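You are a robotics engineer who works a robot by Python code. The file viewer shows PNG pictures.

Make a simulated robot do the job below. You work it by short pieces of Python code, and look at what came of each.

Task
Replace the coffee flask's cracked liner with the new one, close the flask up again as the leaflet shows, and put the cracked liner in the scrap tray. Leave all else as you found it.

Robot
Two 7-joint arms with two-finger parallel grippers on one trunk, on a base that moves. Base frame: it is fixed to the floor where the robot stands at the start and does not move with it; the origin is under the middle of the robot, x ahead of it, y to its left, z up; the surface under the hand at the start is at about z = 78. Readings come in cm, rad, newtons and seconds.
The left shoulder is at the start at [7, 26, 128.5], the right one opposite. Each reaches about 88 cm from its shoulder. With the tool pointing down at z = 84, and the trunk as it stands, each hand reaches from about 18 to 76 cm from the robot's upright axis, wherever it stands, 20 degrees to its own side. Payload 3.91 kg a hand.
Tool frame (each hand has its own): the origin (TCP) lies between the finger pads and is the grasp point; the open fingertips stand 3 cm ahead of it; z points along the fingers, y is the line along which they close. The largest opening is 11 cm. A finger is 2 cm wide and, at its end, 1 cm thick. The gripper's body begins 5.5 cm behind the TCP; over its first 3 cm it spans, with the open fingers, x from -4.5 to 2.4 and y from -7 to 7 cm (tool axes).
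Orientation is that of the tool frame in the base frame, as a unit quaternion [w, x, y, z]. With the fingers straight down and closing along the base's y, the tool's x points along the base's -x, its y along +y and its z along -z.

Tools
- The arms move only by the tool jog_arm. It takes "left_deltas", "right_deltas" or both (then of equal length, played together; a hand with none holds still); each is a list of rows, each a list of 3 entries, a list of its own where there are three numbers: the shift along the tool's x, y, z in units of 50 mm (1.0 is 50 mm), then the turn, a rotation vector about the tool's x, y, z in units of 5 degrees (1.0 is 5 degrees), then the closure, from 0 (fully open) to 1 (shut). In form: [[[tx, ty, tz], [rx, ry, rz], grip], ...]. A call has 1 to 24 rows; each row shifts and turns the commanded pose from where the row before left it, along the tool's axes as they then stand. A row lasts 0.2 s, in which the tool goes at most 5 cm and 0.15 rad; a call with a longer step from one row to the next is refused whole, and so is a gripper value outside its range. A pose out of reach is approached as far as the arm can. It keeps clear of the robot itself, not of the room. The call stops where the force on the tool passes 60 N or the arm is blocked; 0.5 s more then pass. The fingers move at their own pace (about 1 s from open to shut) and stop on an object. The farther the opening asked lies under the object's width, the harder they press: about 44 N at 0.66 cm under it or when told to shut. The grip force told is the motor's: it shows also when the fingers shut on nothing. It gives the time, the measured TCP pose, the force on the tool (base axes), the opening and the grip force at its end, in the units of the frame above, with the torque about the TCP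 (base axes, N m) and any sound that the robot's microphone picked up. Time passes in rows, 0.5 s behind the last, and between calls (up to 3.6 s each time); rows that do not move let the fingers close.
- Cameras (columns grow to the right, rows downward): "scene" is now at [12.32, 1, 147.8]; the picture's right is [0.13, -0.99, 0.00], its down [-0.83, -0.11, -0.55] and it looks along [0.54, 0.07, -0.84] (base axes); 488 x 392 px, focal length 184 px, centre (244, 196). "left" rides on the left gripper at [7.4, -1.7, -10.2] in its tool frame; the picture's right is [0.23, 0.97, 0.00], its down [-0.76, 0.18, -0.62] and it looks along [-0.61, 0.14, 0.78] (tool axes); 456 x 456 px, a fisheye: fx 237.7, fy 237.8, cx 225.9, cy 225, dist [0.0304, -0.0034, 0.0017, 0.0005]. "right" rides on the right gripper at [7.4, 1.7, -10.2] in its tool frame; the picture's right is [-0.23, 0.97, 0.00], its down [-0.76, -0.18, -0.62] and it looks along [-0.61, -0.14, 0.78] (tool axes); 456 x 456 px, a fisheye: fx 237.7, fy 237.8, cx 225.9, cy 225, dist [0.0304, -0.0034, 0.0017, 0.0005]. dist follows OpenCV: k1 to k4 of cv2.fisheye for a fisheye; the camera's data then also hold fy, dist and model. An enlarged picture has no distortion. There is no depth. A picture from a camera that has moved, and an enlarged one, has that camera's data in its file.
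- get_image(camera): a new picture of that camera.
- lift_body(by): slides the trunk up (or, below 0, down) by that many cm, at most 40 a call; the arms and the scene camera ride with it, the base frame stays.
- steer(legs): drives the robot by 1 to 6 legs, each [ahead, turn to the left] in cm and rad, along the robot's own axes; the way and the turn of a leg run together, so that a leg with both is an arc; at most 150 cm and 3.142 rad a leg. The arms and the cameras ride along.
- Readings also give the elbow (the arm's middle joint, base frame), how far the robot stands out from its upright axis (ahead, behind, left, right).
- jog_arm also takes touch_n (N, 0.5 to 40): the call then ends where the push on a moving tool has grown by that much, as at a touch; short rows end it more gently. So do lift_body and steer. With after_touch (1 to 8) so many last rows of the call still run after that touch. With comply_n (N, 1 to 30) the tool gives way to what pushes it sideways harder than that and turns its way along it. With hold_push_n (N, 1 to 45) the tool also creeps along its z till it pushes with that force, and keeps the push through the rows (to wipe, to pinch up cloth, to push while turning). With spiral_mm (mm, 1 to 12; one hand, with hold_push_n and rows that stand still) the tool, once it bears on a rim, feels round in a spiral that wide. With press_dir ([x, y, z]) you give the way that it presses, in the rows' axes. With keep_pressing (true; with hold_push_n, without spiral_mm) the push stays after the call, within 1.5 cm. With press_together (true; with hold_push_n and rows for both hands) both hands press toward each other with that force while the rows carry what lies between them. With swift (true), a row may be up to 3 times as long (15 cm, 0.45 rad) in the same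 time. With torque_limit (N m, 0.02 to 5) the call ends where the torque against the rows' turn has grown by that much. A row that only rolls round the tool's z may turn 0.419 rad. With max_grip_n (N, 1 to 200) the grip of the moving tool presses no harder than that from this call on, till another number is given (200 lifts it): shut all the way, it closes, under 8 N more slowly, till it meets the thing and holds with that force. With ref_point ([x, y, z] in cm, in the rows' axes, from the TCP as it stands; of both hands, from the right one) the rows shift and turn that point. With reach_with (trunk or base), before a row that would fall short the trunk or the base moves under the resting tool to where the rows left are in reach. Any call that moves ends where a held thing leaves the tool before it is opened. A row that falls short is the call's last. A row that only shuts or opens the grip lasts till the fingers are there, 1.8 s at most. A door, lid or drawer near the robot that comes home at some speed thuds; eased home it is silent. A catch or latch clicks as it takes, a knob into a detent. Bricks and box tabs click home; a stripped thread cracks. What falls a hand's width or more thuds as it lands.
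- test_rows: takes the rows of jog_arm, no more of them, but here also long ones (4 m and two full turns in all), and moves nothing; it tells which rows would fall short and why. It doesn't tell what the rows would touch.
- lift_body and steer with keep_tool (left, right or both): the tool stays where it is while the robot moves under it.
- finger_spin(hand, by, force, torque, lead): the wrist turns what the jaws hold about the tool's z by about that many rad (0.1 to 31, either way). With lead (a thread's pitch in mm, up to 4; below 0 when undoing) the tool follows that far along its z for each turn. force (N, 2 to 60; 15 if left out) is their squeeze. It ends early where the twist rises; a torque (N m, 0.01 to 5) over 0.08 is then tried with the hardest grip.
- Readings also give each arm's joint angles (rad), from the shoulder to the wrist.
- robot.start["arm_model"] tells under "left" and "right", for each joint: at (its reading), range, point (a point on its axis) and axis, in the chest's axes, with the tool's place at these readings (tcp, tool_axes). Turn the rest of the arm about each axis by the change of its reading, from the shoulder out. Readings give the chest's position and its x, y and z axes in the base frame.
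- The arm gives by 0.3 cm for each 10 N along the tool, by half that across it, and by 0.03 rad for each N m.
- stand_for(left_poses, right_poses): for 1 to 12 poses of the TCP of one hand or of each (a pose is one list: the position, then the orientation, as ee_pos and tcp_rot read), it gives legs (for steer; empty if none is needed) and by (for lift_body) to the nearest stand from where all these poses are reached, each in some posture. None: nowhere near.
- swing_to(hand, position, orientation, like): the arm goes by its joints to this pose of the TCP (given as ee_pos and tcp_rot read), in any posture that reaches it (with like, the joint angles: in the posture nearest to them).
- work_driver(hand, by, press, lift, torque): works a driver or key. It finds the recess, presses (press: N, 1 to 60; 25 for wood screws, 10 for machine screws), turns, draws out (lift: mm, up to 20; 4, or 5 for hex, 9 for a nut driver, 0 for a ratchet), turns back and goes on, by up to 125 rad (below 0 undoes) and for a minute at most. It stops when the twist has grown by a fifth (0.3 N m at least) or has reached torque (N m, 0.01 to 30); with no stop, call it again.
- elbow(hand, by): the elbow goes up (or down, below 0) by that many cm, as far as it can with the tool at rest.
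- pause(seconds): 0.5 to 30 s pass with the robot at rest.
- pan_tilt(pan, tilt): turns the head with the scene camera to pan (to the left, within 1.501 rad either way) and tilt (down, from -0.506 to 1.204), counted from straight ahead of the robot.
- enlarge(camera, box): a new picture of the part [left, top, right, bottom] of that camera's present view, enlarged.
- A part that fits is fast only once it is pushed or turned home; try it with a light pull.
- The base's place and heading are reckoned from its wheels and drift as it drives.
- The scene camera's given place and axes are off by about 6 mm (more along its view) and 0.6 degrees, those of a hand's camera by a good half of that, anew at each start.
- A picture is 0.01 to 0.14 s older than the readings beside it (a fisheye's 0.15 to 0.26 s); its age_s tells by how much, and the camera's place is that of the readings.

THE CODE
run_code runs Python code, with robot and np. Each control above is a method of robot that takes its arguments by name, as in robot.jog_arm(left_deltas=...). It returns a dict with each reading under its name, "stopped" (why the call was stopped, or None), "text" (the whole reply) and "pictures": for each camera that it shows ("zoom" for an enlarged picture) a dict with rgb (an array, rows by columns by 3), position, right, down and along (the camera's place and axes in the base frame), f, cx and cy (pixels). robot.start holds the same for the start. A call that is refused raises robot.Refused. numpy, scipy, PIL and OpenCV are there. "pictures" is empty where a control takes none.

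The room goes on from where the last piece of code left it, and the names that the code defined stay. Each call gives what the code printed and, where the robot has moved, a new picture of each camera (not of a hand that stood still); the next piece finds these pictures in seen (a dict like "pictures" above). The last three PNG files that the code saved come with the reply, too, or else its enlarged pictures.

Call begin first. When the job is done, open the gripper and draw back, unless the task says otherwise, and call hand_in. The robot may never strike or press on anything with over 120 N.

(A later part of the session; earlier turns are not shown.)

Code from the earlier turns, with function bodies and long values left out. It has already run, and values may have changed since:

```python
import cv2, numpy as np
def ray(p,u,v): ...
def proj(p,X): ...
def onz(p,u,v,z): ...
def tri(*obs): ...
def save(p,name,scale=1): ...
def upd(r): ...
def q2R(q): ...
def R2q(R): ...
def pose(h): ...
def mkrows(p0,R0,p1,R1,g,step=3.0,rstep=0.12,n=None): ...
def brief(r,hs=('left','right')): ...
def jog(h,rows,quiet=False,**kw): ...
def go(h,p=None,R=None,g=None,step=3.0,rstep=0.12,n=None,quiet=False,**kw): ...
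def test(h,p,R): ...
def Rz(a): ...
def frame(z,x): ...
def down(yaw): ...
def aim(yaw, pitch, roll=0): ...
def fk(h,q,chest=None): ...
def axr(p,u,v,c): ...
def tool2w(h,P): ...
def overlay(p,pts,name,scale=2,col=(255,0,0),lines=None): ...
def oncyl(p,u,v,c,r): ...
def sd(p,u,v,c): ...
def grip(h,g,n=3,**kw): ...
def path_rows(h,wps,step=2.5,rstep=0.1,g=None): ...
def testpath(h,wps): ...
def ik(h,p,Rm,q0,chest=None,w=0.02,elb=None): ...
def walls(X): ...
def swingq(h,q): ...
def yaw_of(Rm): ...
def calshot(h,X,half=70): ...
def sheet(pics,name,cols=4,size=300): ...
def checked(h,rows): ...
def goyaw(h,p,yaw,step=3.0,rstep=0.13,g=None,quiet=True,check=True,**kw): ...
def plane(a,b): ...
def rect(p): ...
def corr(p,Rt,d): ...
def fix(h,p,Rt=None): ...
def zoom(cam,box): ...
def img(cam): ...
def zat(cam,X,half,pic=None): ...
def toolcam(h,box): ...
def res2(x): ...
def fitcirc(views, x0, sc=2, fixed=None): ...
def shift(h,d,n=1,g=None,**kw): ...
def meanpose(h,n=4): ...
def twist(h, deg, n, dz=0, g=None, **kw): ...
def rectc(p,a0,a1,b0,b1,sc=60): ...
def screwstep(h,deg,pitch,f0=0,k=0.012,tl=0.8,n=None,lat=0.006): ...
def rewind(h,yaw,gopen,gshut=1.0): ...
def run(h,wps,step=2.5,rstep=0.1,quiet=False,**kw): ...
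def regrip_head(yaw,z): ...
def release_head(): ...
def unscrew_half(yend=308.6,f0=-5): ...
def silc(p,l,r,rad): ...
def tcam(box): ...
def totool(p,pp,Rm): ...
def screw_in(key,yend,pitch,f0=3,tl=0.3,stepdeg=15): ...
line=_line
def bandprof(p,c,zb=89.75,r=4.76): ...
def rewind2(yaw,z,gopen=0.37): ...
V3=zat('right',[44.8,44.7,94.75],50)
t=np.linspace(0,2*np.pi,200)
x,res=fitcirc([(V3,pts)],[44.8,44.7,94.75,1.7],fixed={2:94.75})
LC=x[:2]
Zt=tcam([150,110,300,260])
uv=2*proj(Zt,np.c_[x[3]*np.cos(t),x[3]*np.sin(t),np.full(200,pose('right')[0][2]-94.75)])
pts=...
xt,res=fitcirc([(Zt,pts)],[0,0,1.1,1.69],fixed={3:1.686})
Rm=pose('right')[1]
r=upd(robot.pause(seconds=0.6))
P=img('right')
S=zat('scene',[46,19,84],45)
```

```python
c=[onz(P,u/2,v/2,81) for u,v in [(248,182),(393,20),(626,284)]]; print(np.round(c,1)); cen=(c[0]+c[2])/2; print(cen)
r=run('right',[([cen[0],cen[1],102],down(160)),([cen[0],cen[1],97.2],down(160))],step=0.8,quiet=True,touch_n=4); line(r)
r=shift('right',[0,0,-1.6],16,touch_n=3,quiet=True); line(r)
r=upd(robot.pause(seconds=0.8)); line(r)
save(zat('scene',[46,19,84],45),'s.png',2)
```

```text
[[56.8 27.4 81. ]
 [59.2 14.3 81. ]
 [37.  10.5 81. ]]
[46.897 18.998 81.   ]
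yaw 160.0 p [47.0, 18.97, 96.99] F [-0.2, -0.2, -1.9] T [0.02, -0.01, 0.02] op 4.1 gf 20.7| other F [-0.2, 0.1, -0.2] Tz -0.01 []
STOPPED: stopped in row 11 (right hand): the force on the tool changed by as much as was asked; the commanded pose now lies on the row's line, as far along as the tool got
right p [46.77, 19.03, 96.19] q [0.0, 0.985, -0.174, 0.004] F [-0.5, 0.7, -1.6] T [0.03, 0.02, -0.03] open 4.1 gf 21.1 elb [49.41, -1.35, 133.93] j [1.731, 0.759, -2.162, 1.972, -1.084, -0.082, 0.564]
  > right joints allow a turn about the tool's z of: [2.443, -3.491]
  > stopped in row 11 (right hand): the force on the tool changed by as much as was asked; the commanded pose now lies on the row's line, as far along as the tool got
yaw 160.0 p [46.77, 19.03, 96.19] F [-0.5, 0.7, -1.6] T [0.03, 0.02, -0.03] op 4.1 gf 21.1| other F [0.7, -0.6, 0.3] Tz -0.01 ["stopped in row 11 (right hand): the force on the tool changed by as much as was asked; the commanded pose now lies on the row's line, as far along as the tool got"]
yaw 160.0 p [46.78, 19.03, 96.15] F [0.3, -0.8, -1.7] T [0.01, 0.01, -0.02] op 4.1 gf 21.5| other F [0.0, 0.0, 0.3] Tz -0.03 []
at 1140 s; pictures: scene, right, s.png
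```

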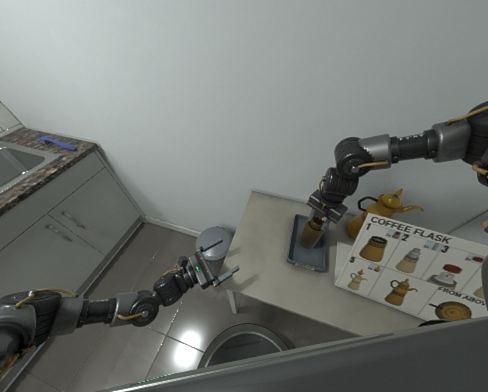

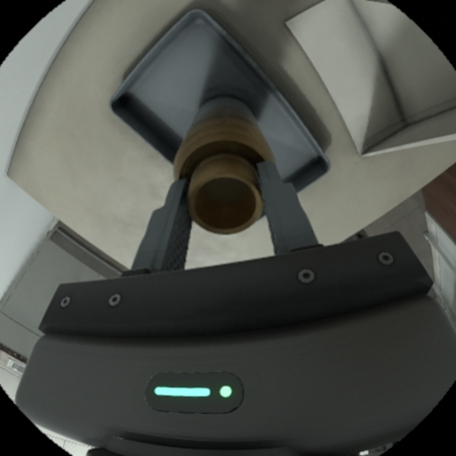

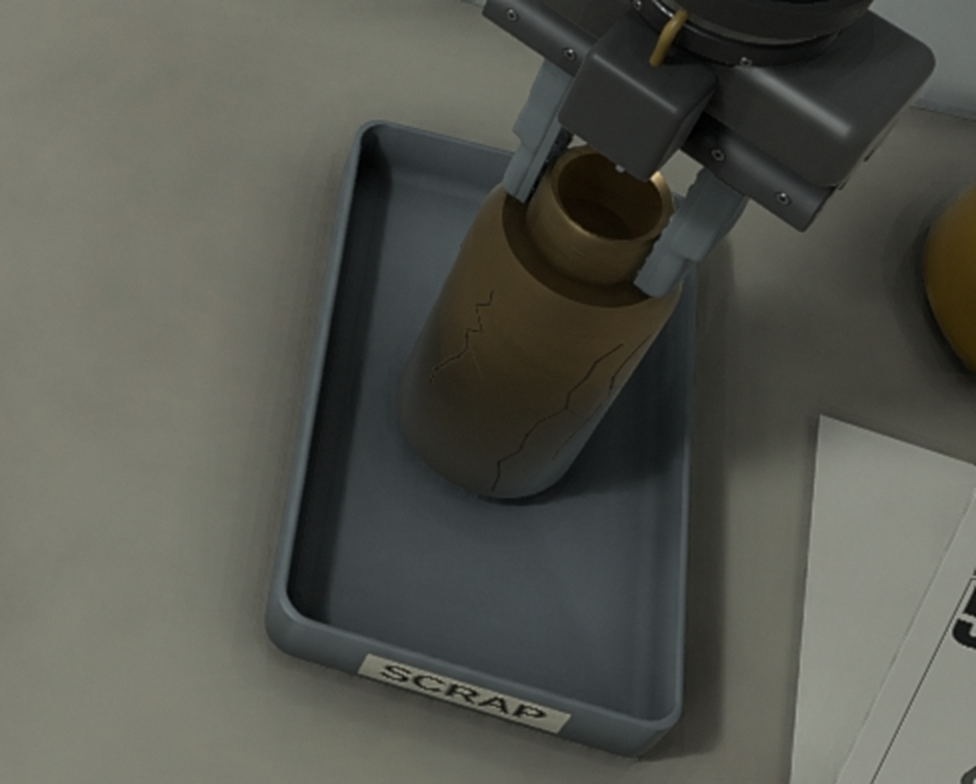

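```python
for i in range(4):
    r=shift('right',[0,0,-0.08],1,quiet=True); r=upd(robot.pause(seconds=0.8)); line(r)
    if r['right_contact_force'][2]>-0.3: break
r=grip('right',0.55,3,quiet=True); line(r)
r=grip('right',0.3,3,quiet=True); line(r)
p0,R0=pose('right')
r=run('right',[([p0[0],p0[1],110],down(160))],step=1.5,quiet=True); line(r)
r=grip('right',0.0,3,max_grip_n=200,quiet=True); line(r)
save(zat('scene',[52,12,88],70),'s.png',2); save(zoom('left',[180,20,400,240]),'l2.png',2)
```

```text
yaw 160.0 p [46.95, 19.07, 96.13] F [0.6, -0.5, 1.0] T [-0.02, 0.06, 0.01] op 4.1 gf 20.7| other F [-0.1, -0.9, 0.6] Tz 0.02 []
yaw 160.0 p [46.94, 19.05, 95.98] F [0.4, 0.7, 0.4] T [0.0, -0.02, -0.01] op 4.91 gf 0.1| other F [0.6, -0.9, 0.7] Tz -0.01 []
yaw 160.0 p [46.86, 19.09, 96.13] F [0.4, 0.3, 0.6] T [-0.03, 0.02, 0.02] op 7.74 gf 0.0| other F [-0.3, -0.2, 0.0] Tz 0.01 []
yaw 160.0 p [47.08, 19.06, 109.92] F [0.0, -0.7, 0.7] T [-0.02, 0.0, 0.02] op 7.74 gf 0.2| other F [0.2, 0.2, -0.9] Tz 0.0 []
yaw 160.0 p [47.06, 19.04, 109.89] F [0.0, 0.1, -0.3] T [0.0, -0.02, 0.0] op 11.02 gf 0.1| other F [-0.4, 0.1, -0.6] Tz 0.0 []
at 1148 s; pictures: scene, right, s.png, l2.png
```

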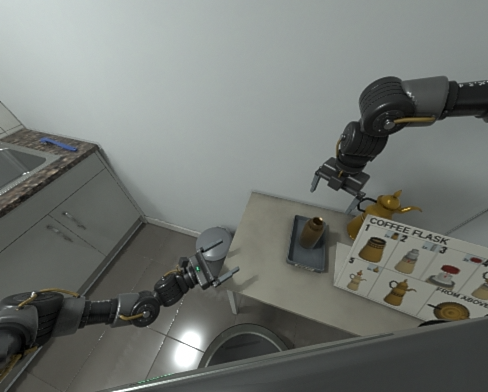

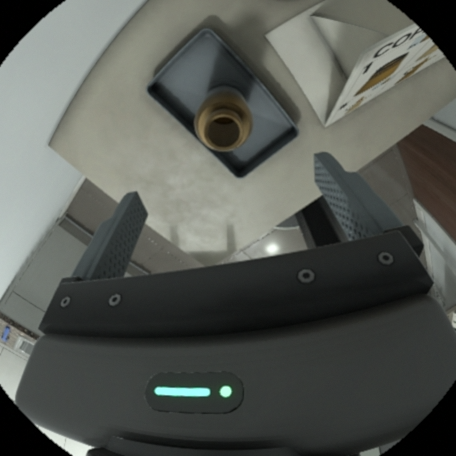

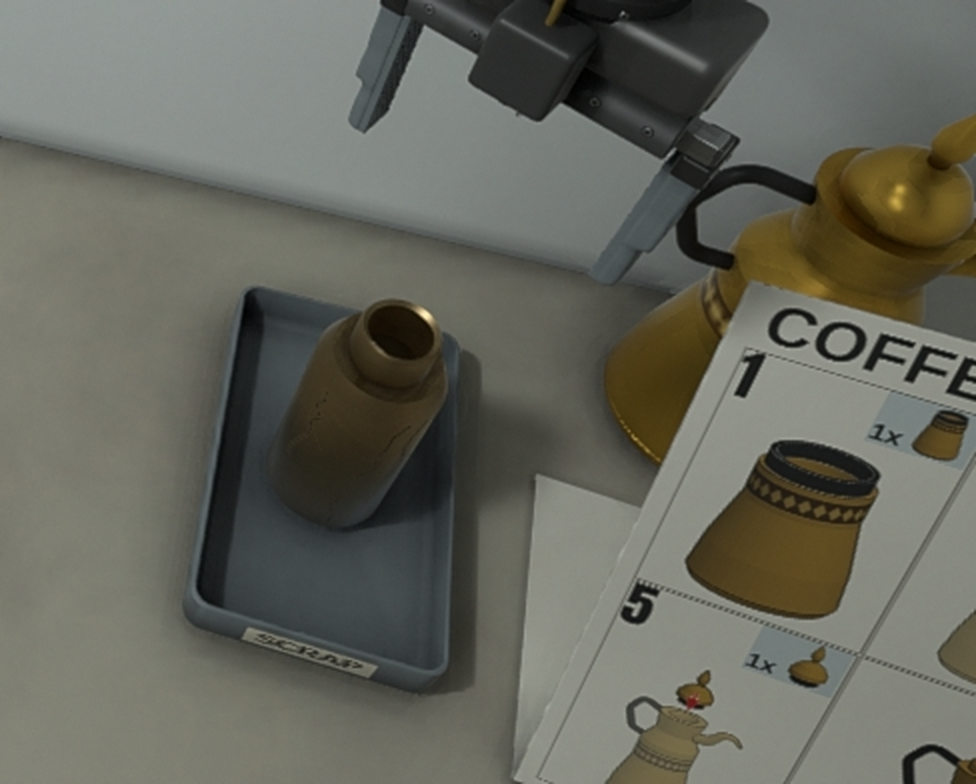

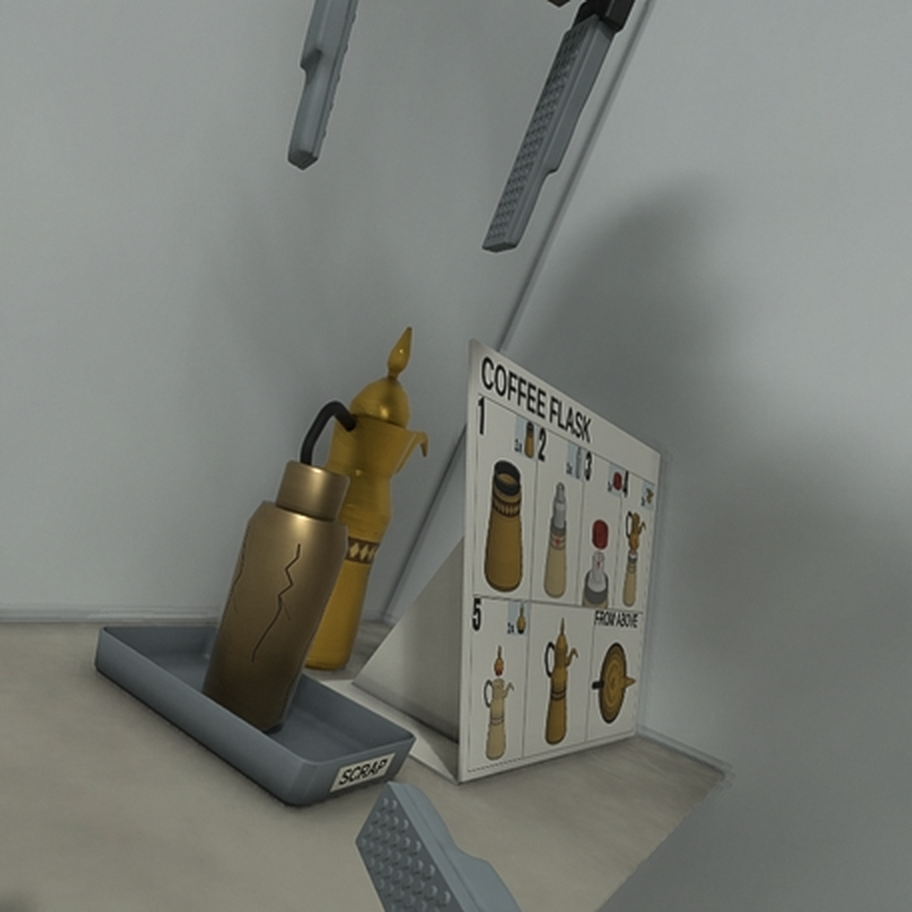

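```python
try:
    r=run('right',[([38,33,115],down(160))],step=2.5,quiet=True); line(r)
except RuntimeError as e: print(e)
pl,Rl=pose('left')
try:
    r=run('left',[(pl-6*Rl[:,2]+[0,0,8],Rl)],step=2.5)
except RuntimeError as e: print(e)
r=upd(robot.pause(seconds=2)); print(r['text'][-400:])
save(robot.start['pictures']['scene'],'s0.png',2); save(img('scene'),'s.png',2); save(zoom('left',[170,60,400,290]),'l2.png',2)
```

```text
yaw 160.0 p [37.97, 33.12, 114.83] F [0.1, -0.4, -0.6] T [0.01, 0.0, 0.0] op 11.02 gf 0.0| other F [0.3, 0.4, -0.4] Tz 0.03 []
left p [16.48, 47.9, 96.94] q [0.19, 0.676, -0.187, 0.687] F [-0.1, 0.1, -0.3] T [0.02, -0.01, 0.0] open 11.0 gf 0.0 elb [-19.61, 75.4, 110.81] j [0.74, 0.838, -1.913, 2.002, 0.602, 0.192, -2.45]
  > left joints allow a turn about the tool's z of: [0.524, -5.585]
ce: 0.1
right_joint angles: [2.073, 0.384, -1.963, 2.014, -1.194, 0.337, 1.005]
right_elbow: [44.36, 10.87, 148.35]
trunk travel left (down, up): [-82.9, 11.1]
robot x, y, heading: [-9.57, 18.46, 0.627]
stands out: [53.4, 28.4, 59.6, 44.6]
chest position: [-9.41, 18.45, 131.89]
chest axes: [[0.8116, 0.5843, -0.0001], [-0.5843, 0.8116, -0.0001], [0.0001, 0.0001, 1.0]]
head pan, tilt: [-0.15, 0.848]
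at 1153 s; pictures: scene, right, left, s0.png, s.png, l2.png
```

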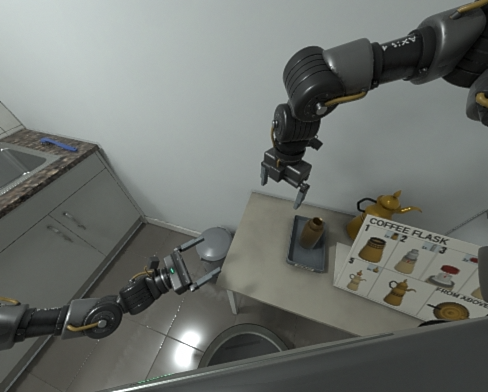

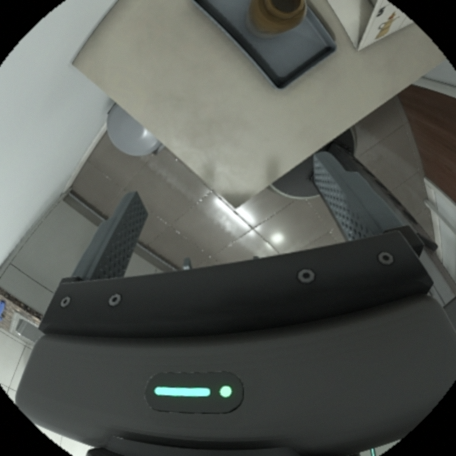

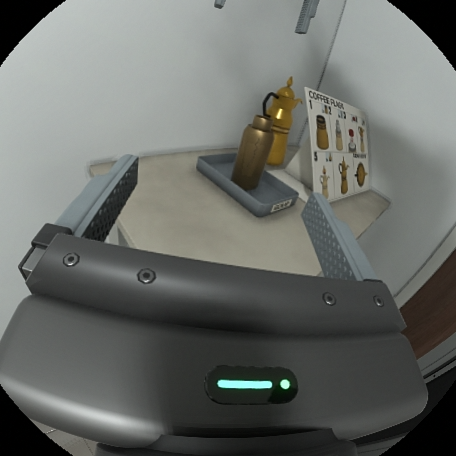

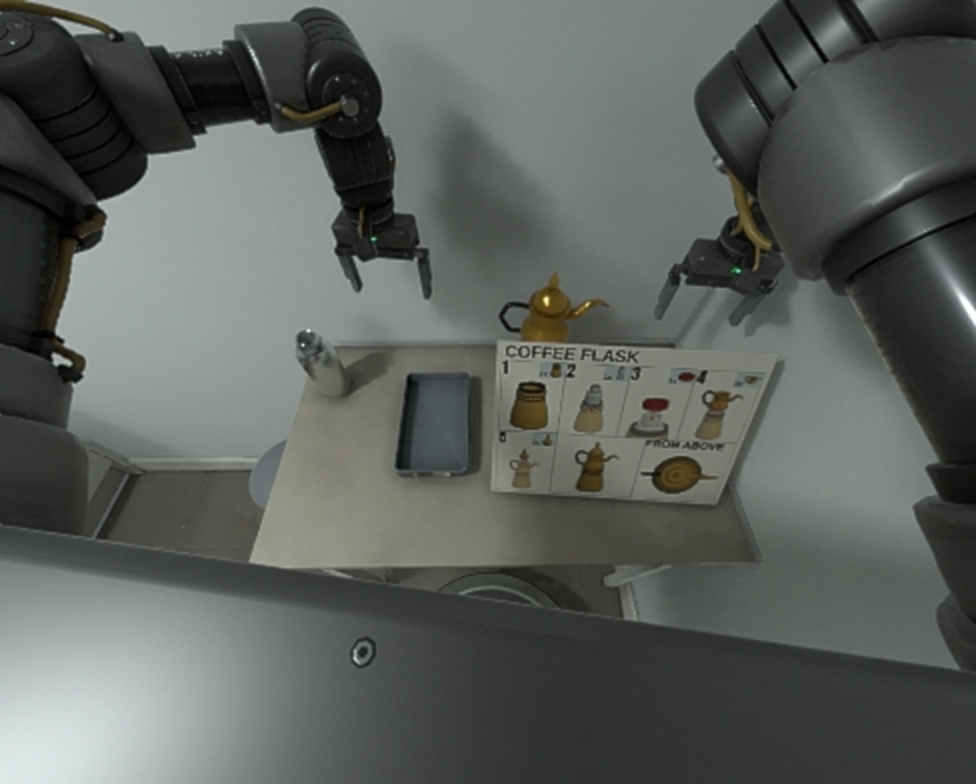

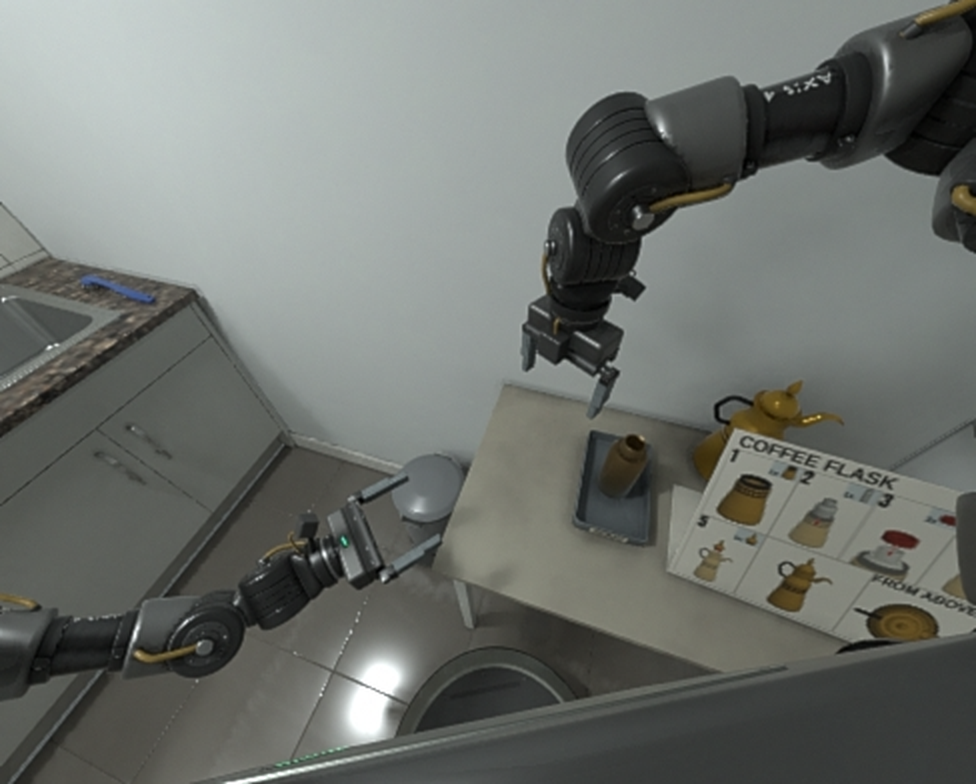

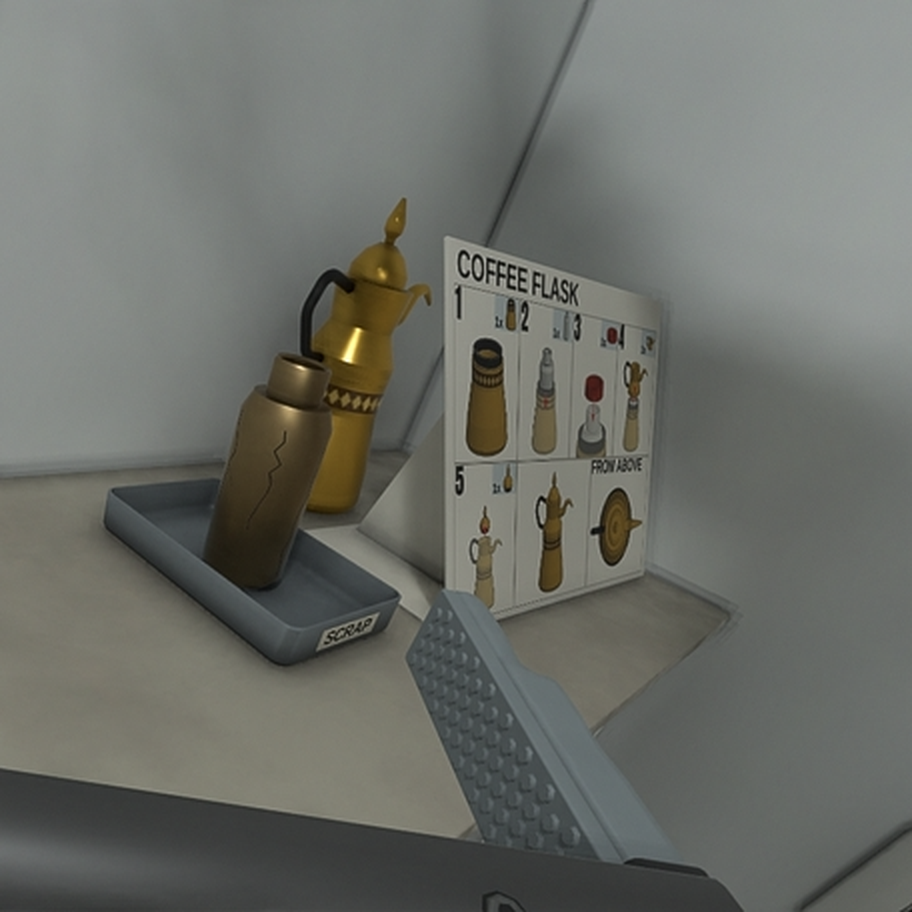

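Request:
hand_in()

```text
Handed in.
```

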